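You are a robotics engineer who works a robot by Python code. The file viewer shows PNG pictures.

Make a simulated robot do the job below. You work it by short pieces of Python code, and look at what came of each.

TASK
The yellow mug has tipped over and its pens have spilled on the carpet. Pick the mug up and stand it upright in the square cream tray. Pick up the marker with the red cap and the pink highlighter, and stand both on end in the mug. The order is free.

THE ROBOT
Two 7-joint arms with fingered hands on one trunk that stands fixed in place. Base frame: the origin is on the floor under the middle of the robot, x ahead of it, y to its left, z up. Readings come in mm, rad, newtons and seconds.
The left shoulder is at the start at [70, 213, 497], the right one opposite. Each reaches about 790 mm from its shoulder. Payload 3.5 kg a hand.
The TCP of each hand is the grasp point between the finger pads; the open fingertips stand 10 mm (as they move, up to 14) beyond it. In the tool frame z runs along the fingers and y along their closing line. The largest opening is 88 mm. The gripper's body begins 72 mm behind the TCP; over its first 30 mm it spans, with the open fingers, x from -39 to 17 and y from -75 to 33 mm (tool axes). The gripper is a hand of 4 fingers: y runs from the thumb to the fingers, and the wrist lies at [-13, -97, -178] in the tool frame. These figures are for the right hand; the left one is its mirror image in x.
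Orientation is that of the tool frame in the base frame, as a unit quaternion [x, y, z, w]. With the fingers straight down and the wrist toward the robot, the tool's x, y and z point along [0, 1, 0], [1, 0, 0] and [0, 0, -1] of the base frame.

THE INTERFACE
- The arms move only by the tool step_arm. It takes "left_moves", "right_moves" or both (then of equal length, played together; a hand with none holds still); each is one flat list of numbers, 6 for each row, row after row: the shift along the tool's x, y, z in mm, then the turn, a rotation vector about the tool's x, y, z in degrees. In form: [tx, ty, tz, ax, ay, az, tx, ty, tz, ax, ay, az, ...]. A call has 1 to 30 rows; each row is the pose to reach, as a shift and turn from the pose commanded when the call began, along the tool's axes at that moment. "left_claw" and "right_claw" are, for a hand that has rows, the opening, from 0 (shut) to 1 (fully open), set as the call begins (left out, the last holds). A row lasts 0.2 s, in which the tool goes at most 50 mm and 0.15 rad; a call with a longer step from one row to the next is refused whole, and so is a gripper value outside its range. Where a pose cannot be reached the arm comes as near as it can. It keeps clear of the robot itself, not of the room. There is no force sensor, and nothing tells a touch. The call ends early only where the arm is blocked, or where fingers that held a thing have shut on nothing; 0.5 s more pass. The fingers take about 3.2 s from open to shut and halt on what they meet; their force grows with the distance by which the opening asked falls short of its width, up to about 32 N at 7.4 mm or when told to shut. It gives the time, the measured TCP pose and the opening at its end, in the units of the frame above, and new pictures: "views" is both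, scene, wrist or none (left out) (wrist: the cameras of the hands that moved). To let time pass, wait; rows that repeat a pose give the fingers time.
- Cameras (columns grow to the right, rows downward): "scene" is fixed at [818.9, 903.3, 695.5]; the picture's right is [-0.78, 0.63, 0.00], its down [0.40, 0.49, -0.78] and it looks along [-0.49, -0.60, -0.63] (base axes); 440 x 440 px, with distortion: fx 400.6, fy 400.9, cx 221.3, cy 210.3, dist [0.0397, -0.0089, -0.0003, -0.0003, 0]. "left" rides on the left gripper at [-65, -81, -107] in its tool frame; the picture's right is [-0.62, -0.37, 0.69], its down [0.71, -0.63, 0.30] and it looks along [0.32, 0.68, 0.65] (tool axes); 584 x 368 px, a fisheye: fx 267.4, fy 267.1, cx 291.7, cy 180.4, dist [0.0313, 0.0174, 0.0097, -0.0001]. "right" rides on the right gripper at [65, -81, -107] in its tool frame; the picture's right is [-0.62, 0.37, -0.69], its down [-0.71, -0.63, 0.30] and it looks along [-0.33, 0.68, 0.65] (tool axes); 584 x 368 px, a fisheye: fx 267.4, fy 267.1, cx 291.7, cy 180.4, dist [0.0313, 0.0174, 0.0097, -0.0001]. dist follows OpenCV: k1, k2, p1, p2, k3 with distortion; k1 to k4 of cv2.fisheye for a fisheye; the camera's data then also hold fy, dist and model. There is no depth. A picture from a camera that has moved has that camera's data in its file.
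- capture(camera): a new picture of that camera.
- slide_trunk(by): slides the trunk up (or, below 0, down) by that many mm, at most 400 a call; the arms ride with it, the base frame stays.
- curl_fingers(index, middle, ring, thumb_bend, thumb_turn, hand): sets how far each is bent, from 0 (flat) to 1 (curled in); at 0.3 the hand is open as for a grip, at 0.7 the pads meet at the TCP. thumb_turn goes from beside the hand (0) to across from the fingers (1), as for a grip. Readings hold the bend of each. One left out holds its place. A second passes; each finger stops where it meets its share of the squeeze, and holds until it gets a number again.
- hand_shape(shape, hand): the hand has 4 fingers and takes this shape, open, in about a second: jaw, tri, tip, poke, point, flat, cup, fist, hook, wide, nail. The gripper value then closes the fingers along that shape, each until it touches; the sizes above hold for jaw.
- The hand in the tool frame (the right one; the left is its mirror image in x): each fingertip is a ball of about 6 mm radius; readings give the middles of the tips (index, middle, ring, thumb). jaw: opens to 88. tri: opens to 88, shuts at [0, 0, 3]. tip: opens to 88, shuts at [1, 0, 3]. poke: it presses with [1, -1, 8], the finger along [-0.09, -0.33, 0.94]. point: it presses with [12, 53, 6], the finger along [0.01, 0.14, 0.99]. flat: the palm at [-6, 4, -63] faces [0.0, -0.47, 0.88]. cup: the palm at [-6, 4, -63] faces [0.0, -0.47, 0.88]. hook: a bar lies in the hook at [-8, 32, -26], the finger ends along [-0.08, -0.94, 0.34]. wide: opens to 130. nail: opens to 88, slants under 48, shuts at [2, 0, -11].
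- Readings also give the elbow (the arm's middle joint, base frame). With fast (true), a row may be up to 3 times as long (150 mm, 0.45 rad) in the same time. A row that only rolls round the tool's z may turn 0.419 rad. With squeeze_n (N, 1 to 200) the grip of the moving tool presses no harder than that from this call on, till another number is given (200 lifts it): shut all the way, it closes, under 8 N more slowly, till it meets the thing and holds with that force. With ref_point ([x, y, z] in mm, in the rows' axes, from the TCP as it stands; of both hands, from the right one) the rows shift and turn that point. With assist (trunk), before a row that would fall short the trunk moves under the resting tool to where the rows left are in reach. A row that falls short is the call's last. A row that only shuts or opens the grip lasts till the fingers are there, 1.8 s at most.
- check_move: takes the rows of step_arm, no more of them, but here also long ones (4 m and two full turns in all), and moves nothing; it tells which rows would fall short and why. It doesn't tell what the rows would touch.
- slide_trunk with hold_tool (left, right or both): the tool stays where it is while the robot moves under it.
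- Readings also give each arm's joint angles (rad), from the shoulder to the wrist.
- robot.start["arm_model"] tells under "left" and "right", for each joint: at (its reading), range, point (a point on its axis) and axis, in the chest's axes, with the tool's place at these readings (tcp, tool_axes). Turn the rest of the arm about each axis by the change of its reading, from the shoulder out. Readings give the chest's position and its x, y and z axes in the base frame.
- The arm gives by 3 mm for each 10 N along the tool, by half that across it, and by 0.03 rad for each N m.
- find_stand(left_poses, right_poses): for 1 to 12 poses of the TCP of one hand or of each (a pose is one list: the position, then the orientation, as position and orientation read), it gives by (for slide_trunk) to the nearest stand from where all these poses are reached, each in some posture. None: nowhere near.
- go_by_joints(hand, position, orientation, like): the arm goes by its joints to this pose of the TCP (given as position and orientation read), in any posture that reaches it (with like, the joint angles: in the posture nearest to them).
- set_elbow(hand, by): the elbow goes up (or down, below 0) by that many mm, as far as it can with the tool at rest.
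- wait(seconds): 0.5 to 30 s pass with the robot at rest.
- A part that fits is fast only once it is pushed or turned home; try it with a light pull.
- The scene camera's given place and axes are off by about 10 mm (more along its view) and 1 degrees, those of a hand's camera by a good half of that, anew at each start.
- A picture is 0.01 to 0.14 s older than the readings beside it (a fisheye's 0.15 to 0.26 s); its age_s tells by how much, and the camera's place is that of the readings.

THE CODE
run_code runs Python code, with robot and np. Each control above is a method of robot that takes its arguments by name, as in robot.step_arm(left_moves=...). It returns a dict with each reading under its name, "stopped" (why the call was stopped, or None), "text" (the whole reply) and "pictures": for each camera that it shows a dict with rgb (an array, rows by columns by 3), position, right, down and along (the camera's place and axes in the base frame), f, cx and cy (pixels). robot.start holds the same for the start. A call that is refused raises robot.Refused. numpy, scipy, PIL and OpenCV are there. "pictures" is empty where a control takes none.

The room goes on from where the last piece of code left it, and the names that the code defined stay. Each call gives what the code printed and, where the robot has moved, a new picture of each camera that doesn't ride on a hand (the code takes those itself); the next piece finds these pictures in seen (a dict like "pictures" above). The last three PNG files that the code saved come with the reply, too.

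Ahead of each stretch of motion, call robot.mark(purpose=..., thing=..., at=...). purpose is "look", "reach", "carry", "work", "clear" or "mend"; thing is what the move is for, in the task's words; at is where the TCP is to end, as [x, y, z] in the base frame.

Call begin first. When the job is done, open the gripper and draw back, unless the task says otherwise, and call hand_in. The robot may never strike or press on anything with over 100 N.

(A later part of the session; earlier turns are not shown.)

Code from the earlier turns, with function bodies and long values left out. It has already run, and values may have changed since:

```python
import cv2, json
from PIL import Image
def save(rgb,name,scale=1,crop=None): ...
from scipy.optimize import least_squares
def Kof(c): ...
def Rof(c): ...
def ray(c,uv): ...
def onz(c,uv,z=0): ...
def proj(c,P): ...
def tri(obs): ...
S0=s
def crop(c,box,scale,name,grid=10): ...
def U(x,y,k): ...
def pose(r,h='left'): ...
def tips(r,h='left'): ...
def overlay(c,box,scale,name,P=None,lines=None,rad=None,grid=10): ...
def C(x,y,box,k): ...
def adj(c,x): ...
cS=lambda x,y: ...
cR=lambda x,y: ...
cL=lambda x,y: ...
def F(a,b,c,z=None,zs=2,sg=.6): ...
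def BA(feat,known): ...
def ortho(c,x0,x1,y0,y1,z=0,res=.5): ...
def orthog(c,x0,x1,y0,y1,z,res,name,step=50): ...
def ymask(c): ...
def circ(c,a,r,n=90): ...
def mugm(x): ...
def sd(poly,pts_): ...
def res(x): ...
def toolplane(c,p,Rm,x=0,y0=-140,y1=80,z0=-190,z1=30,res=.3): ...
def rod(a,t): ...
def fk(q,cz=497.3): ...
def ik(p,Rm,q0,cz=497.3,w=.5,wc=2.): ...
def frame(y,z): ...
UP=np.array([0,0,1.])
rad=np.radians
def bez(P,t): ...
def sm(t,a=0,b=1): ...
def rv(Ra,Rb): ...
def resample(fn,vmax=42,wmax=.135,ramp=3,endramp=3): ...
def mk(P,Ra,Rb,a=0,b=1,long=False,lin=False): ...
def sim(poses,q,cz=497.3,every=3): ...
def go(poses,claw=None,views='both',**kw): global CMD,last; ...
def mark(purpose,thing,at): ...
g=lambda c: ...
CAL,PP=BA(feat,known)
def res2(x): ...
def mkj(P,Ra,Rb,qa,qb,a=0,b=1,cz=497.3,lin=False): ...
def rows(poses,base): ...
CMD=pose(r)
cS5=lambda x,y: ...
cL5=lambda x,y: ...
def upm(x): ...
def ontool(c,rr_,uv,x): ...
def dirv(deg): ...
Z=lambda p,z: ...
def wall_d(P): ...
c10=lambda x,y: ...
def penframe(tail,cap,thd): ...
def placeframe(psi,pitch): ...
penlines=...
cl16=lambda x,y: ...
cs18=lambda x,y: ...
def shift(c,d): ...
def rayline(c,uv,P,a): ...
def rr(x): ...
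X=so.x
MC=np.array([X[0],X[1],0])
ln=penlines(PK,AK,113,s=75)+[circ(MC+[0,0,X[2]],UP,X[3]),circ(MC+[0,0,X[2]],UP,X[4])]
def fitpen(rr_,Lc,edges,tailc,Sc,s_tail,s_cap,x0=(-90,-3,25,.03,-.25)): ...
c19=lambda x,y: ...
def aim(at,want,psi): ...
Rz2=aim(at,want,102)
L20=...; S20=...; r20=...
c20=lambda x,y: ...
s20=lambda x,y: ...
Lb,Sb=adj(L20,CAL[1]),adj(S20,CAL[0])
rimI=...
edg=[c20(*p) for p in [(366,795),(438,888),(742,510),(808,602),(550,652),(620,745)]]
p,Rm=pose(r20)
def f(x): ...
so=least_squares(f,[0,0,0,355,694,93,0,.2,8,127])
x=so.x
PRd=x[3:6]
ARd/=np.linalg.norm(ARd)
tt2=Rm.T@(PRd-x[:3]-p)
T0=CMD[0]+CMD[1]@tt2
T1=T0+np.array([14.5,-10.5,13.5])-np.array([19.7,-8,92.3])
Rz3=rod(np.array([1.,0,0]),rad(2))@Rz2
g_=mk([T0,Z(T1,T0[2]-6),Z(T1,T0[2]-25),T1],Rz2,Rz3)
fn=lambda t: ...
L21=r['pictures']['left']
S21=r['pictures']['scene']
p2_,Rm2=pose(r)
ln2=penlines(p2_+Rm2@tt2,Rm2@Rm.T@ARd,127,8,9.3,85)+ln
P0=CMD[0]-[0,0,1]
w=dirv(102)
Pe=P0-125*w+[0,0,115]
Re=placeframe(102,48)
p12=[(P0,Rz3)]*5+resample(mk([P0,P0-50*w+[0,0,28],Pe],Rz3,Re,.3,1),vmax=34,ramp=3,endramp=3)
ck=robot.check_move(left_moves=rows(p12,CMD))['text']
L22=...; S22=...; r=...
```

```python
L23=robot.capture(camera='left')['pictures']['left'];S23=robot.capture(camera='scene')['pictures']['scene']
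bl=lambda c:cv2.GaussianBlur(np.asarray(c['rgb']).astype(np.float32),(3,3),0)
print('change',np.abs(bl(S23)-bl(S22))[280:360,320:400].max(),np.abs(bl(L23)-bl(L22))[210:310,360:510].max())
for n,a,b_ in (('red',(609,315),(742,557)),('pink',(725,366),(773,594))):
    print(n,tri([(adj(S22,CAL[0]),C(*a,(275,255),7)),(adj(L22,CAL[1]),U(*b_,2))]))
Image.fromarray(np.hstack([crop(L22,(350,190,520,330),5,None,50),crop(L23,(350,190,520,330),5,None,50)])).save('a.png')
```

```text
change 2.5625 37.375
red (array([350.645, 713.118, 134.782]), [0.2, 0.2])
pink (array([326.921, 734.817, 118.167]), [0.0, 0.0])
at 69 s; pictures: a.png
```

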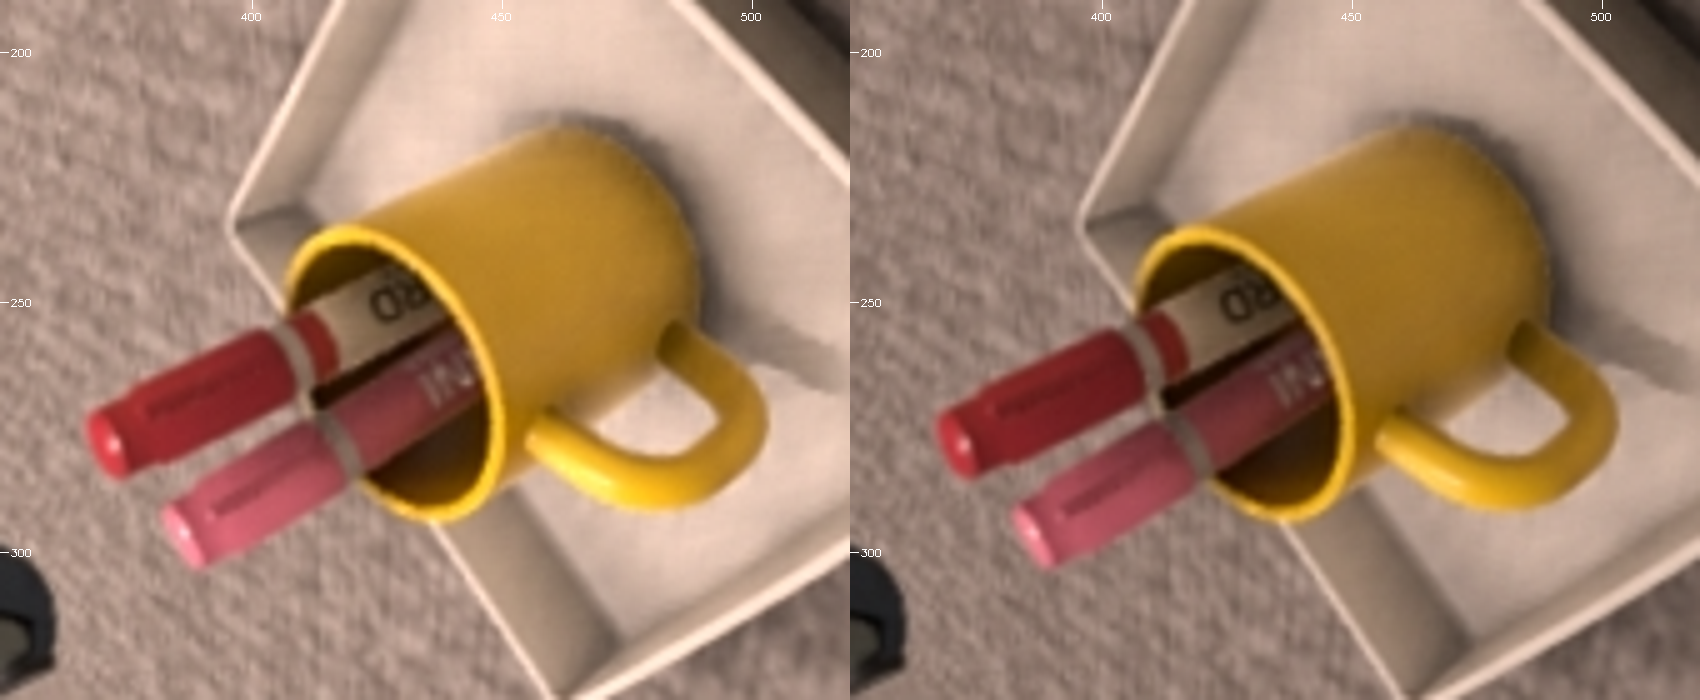

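Request:
hand_in()

```text
Handed in.
```

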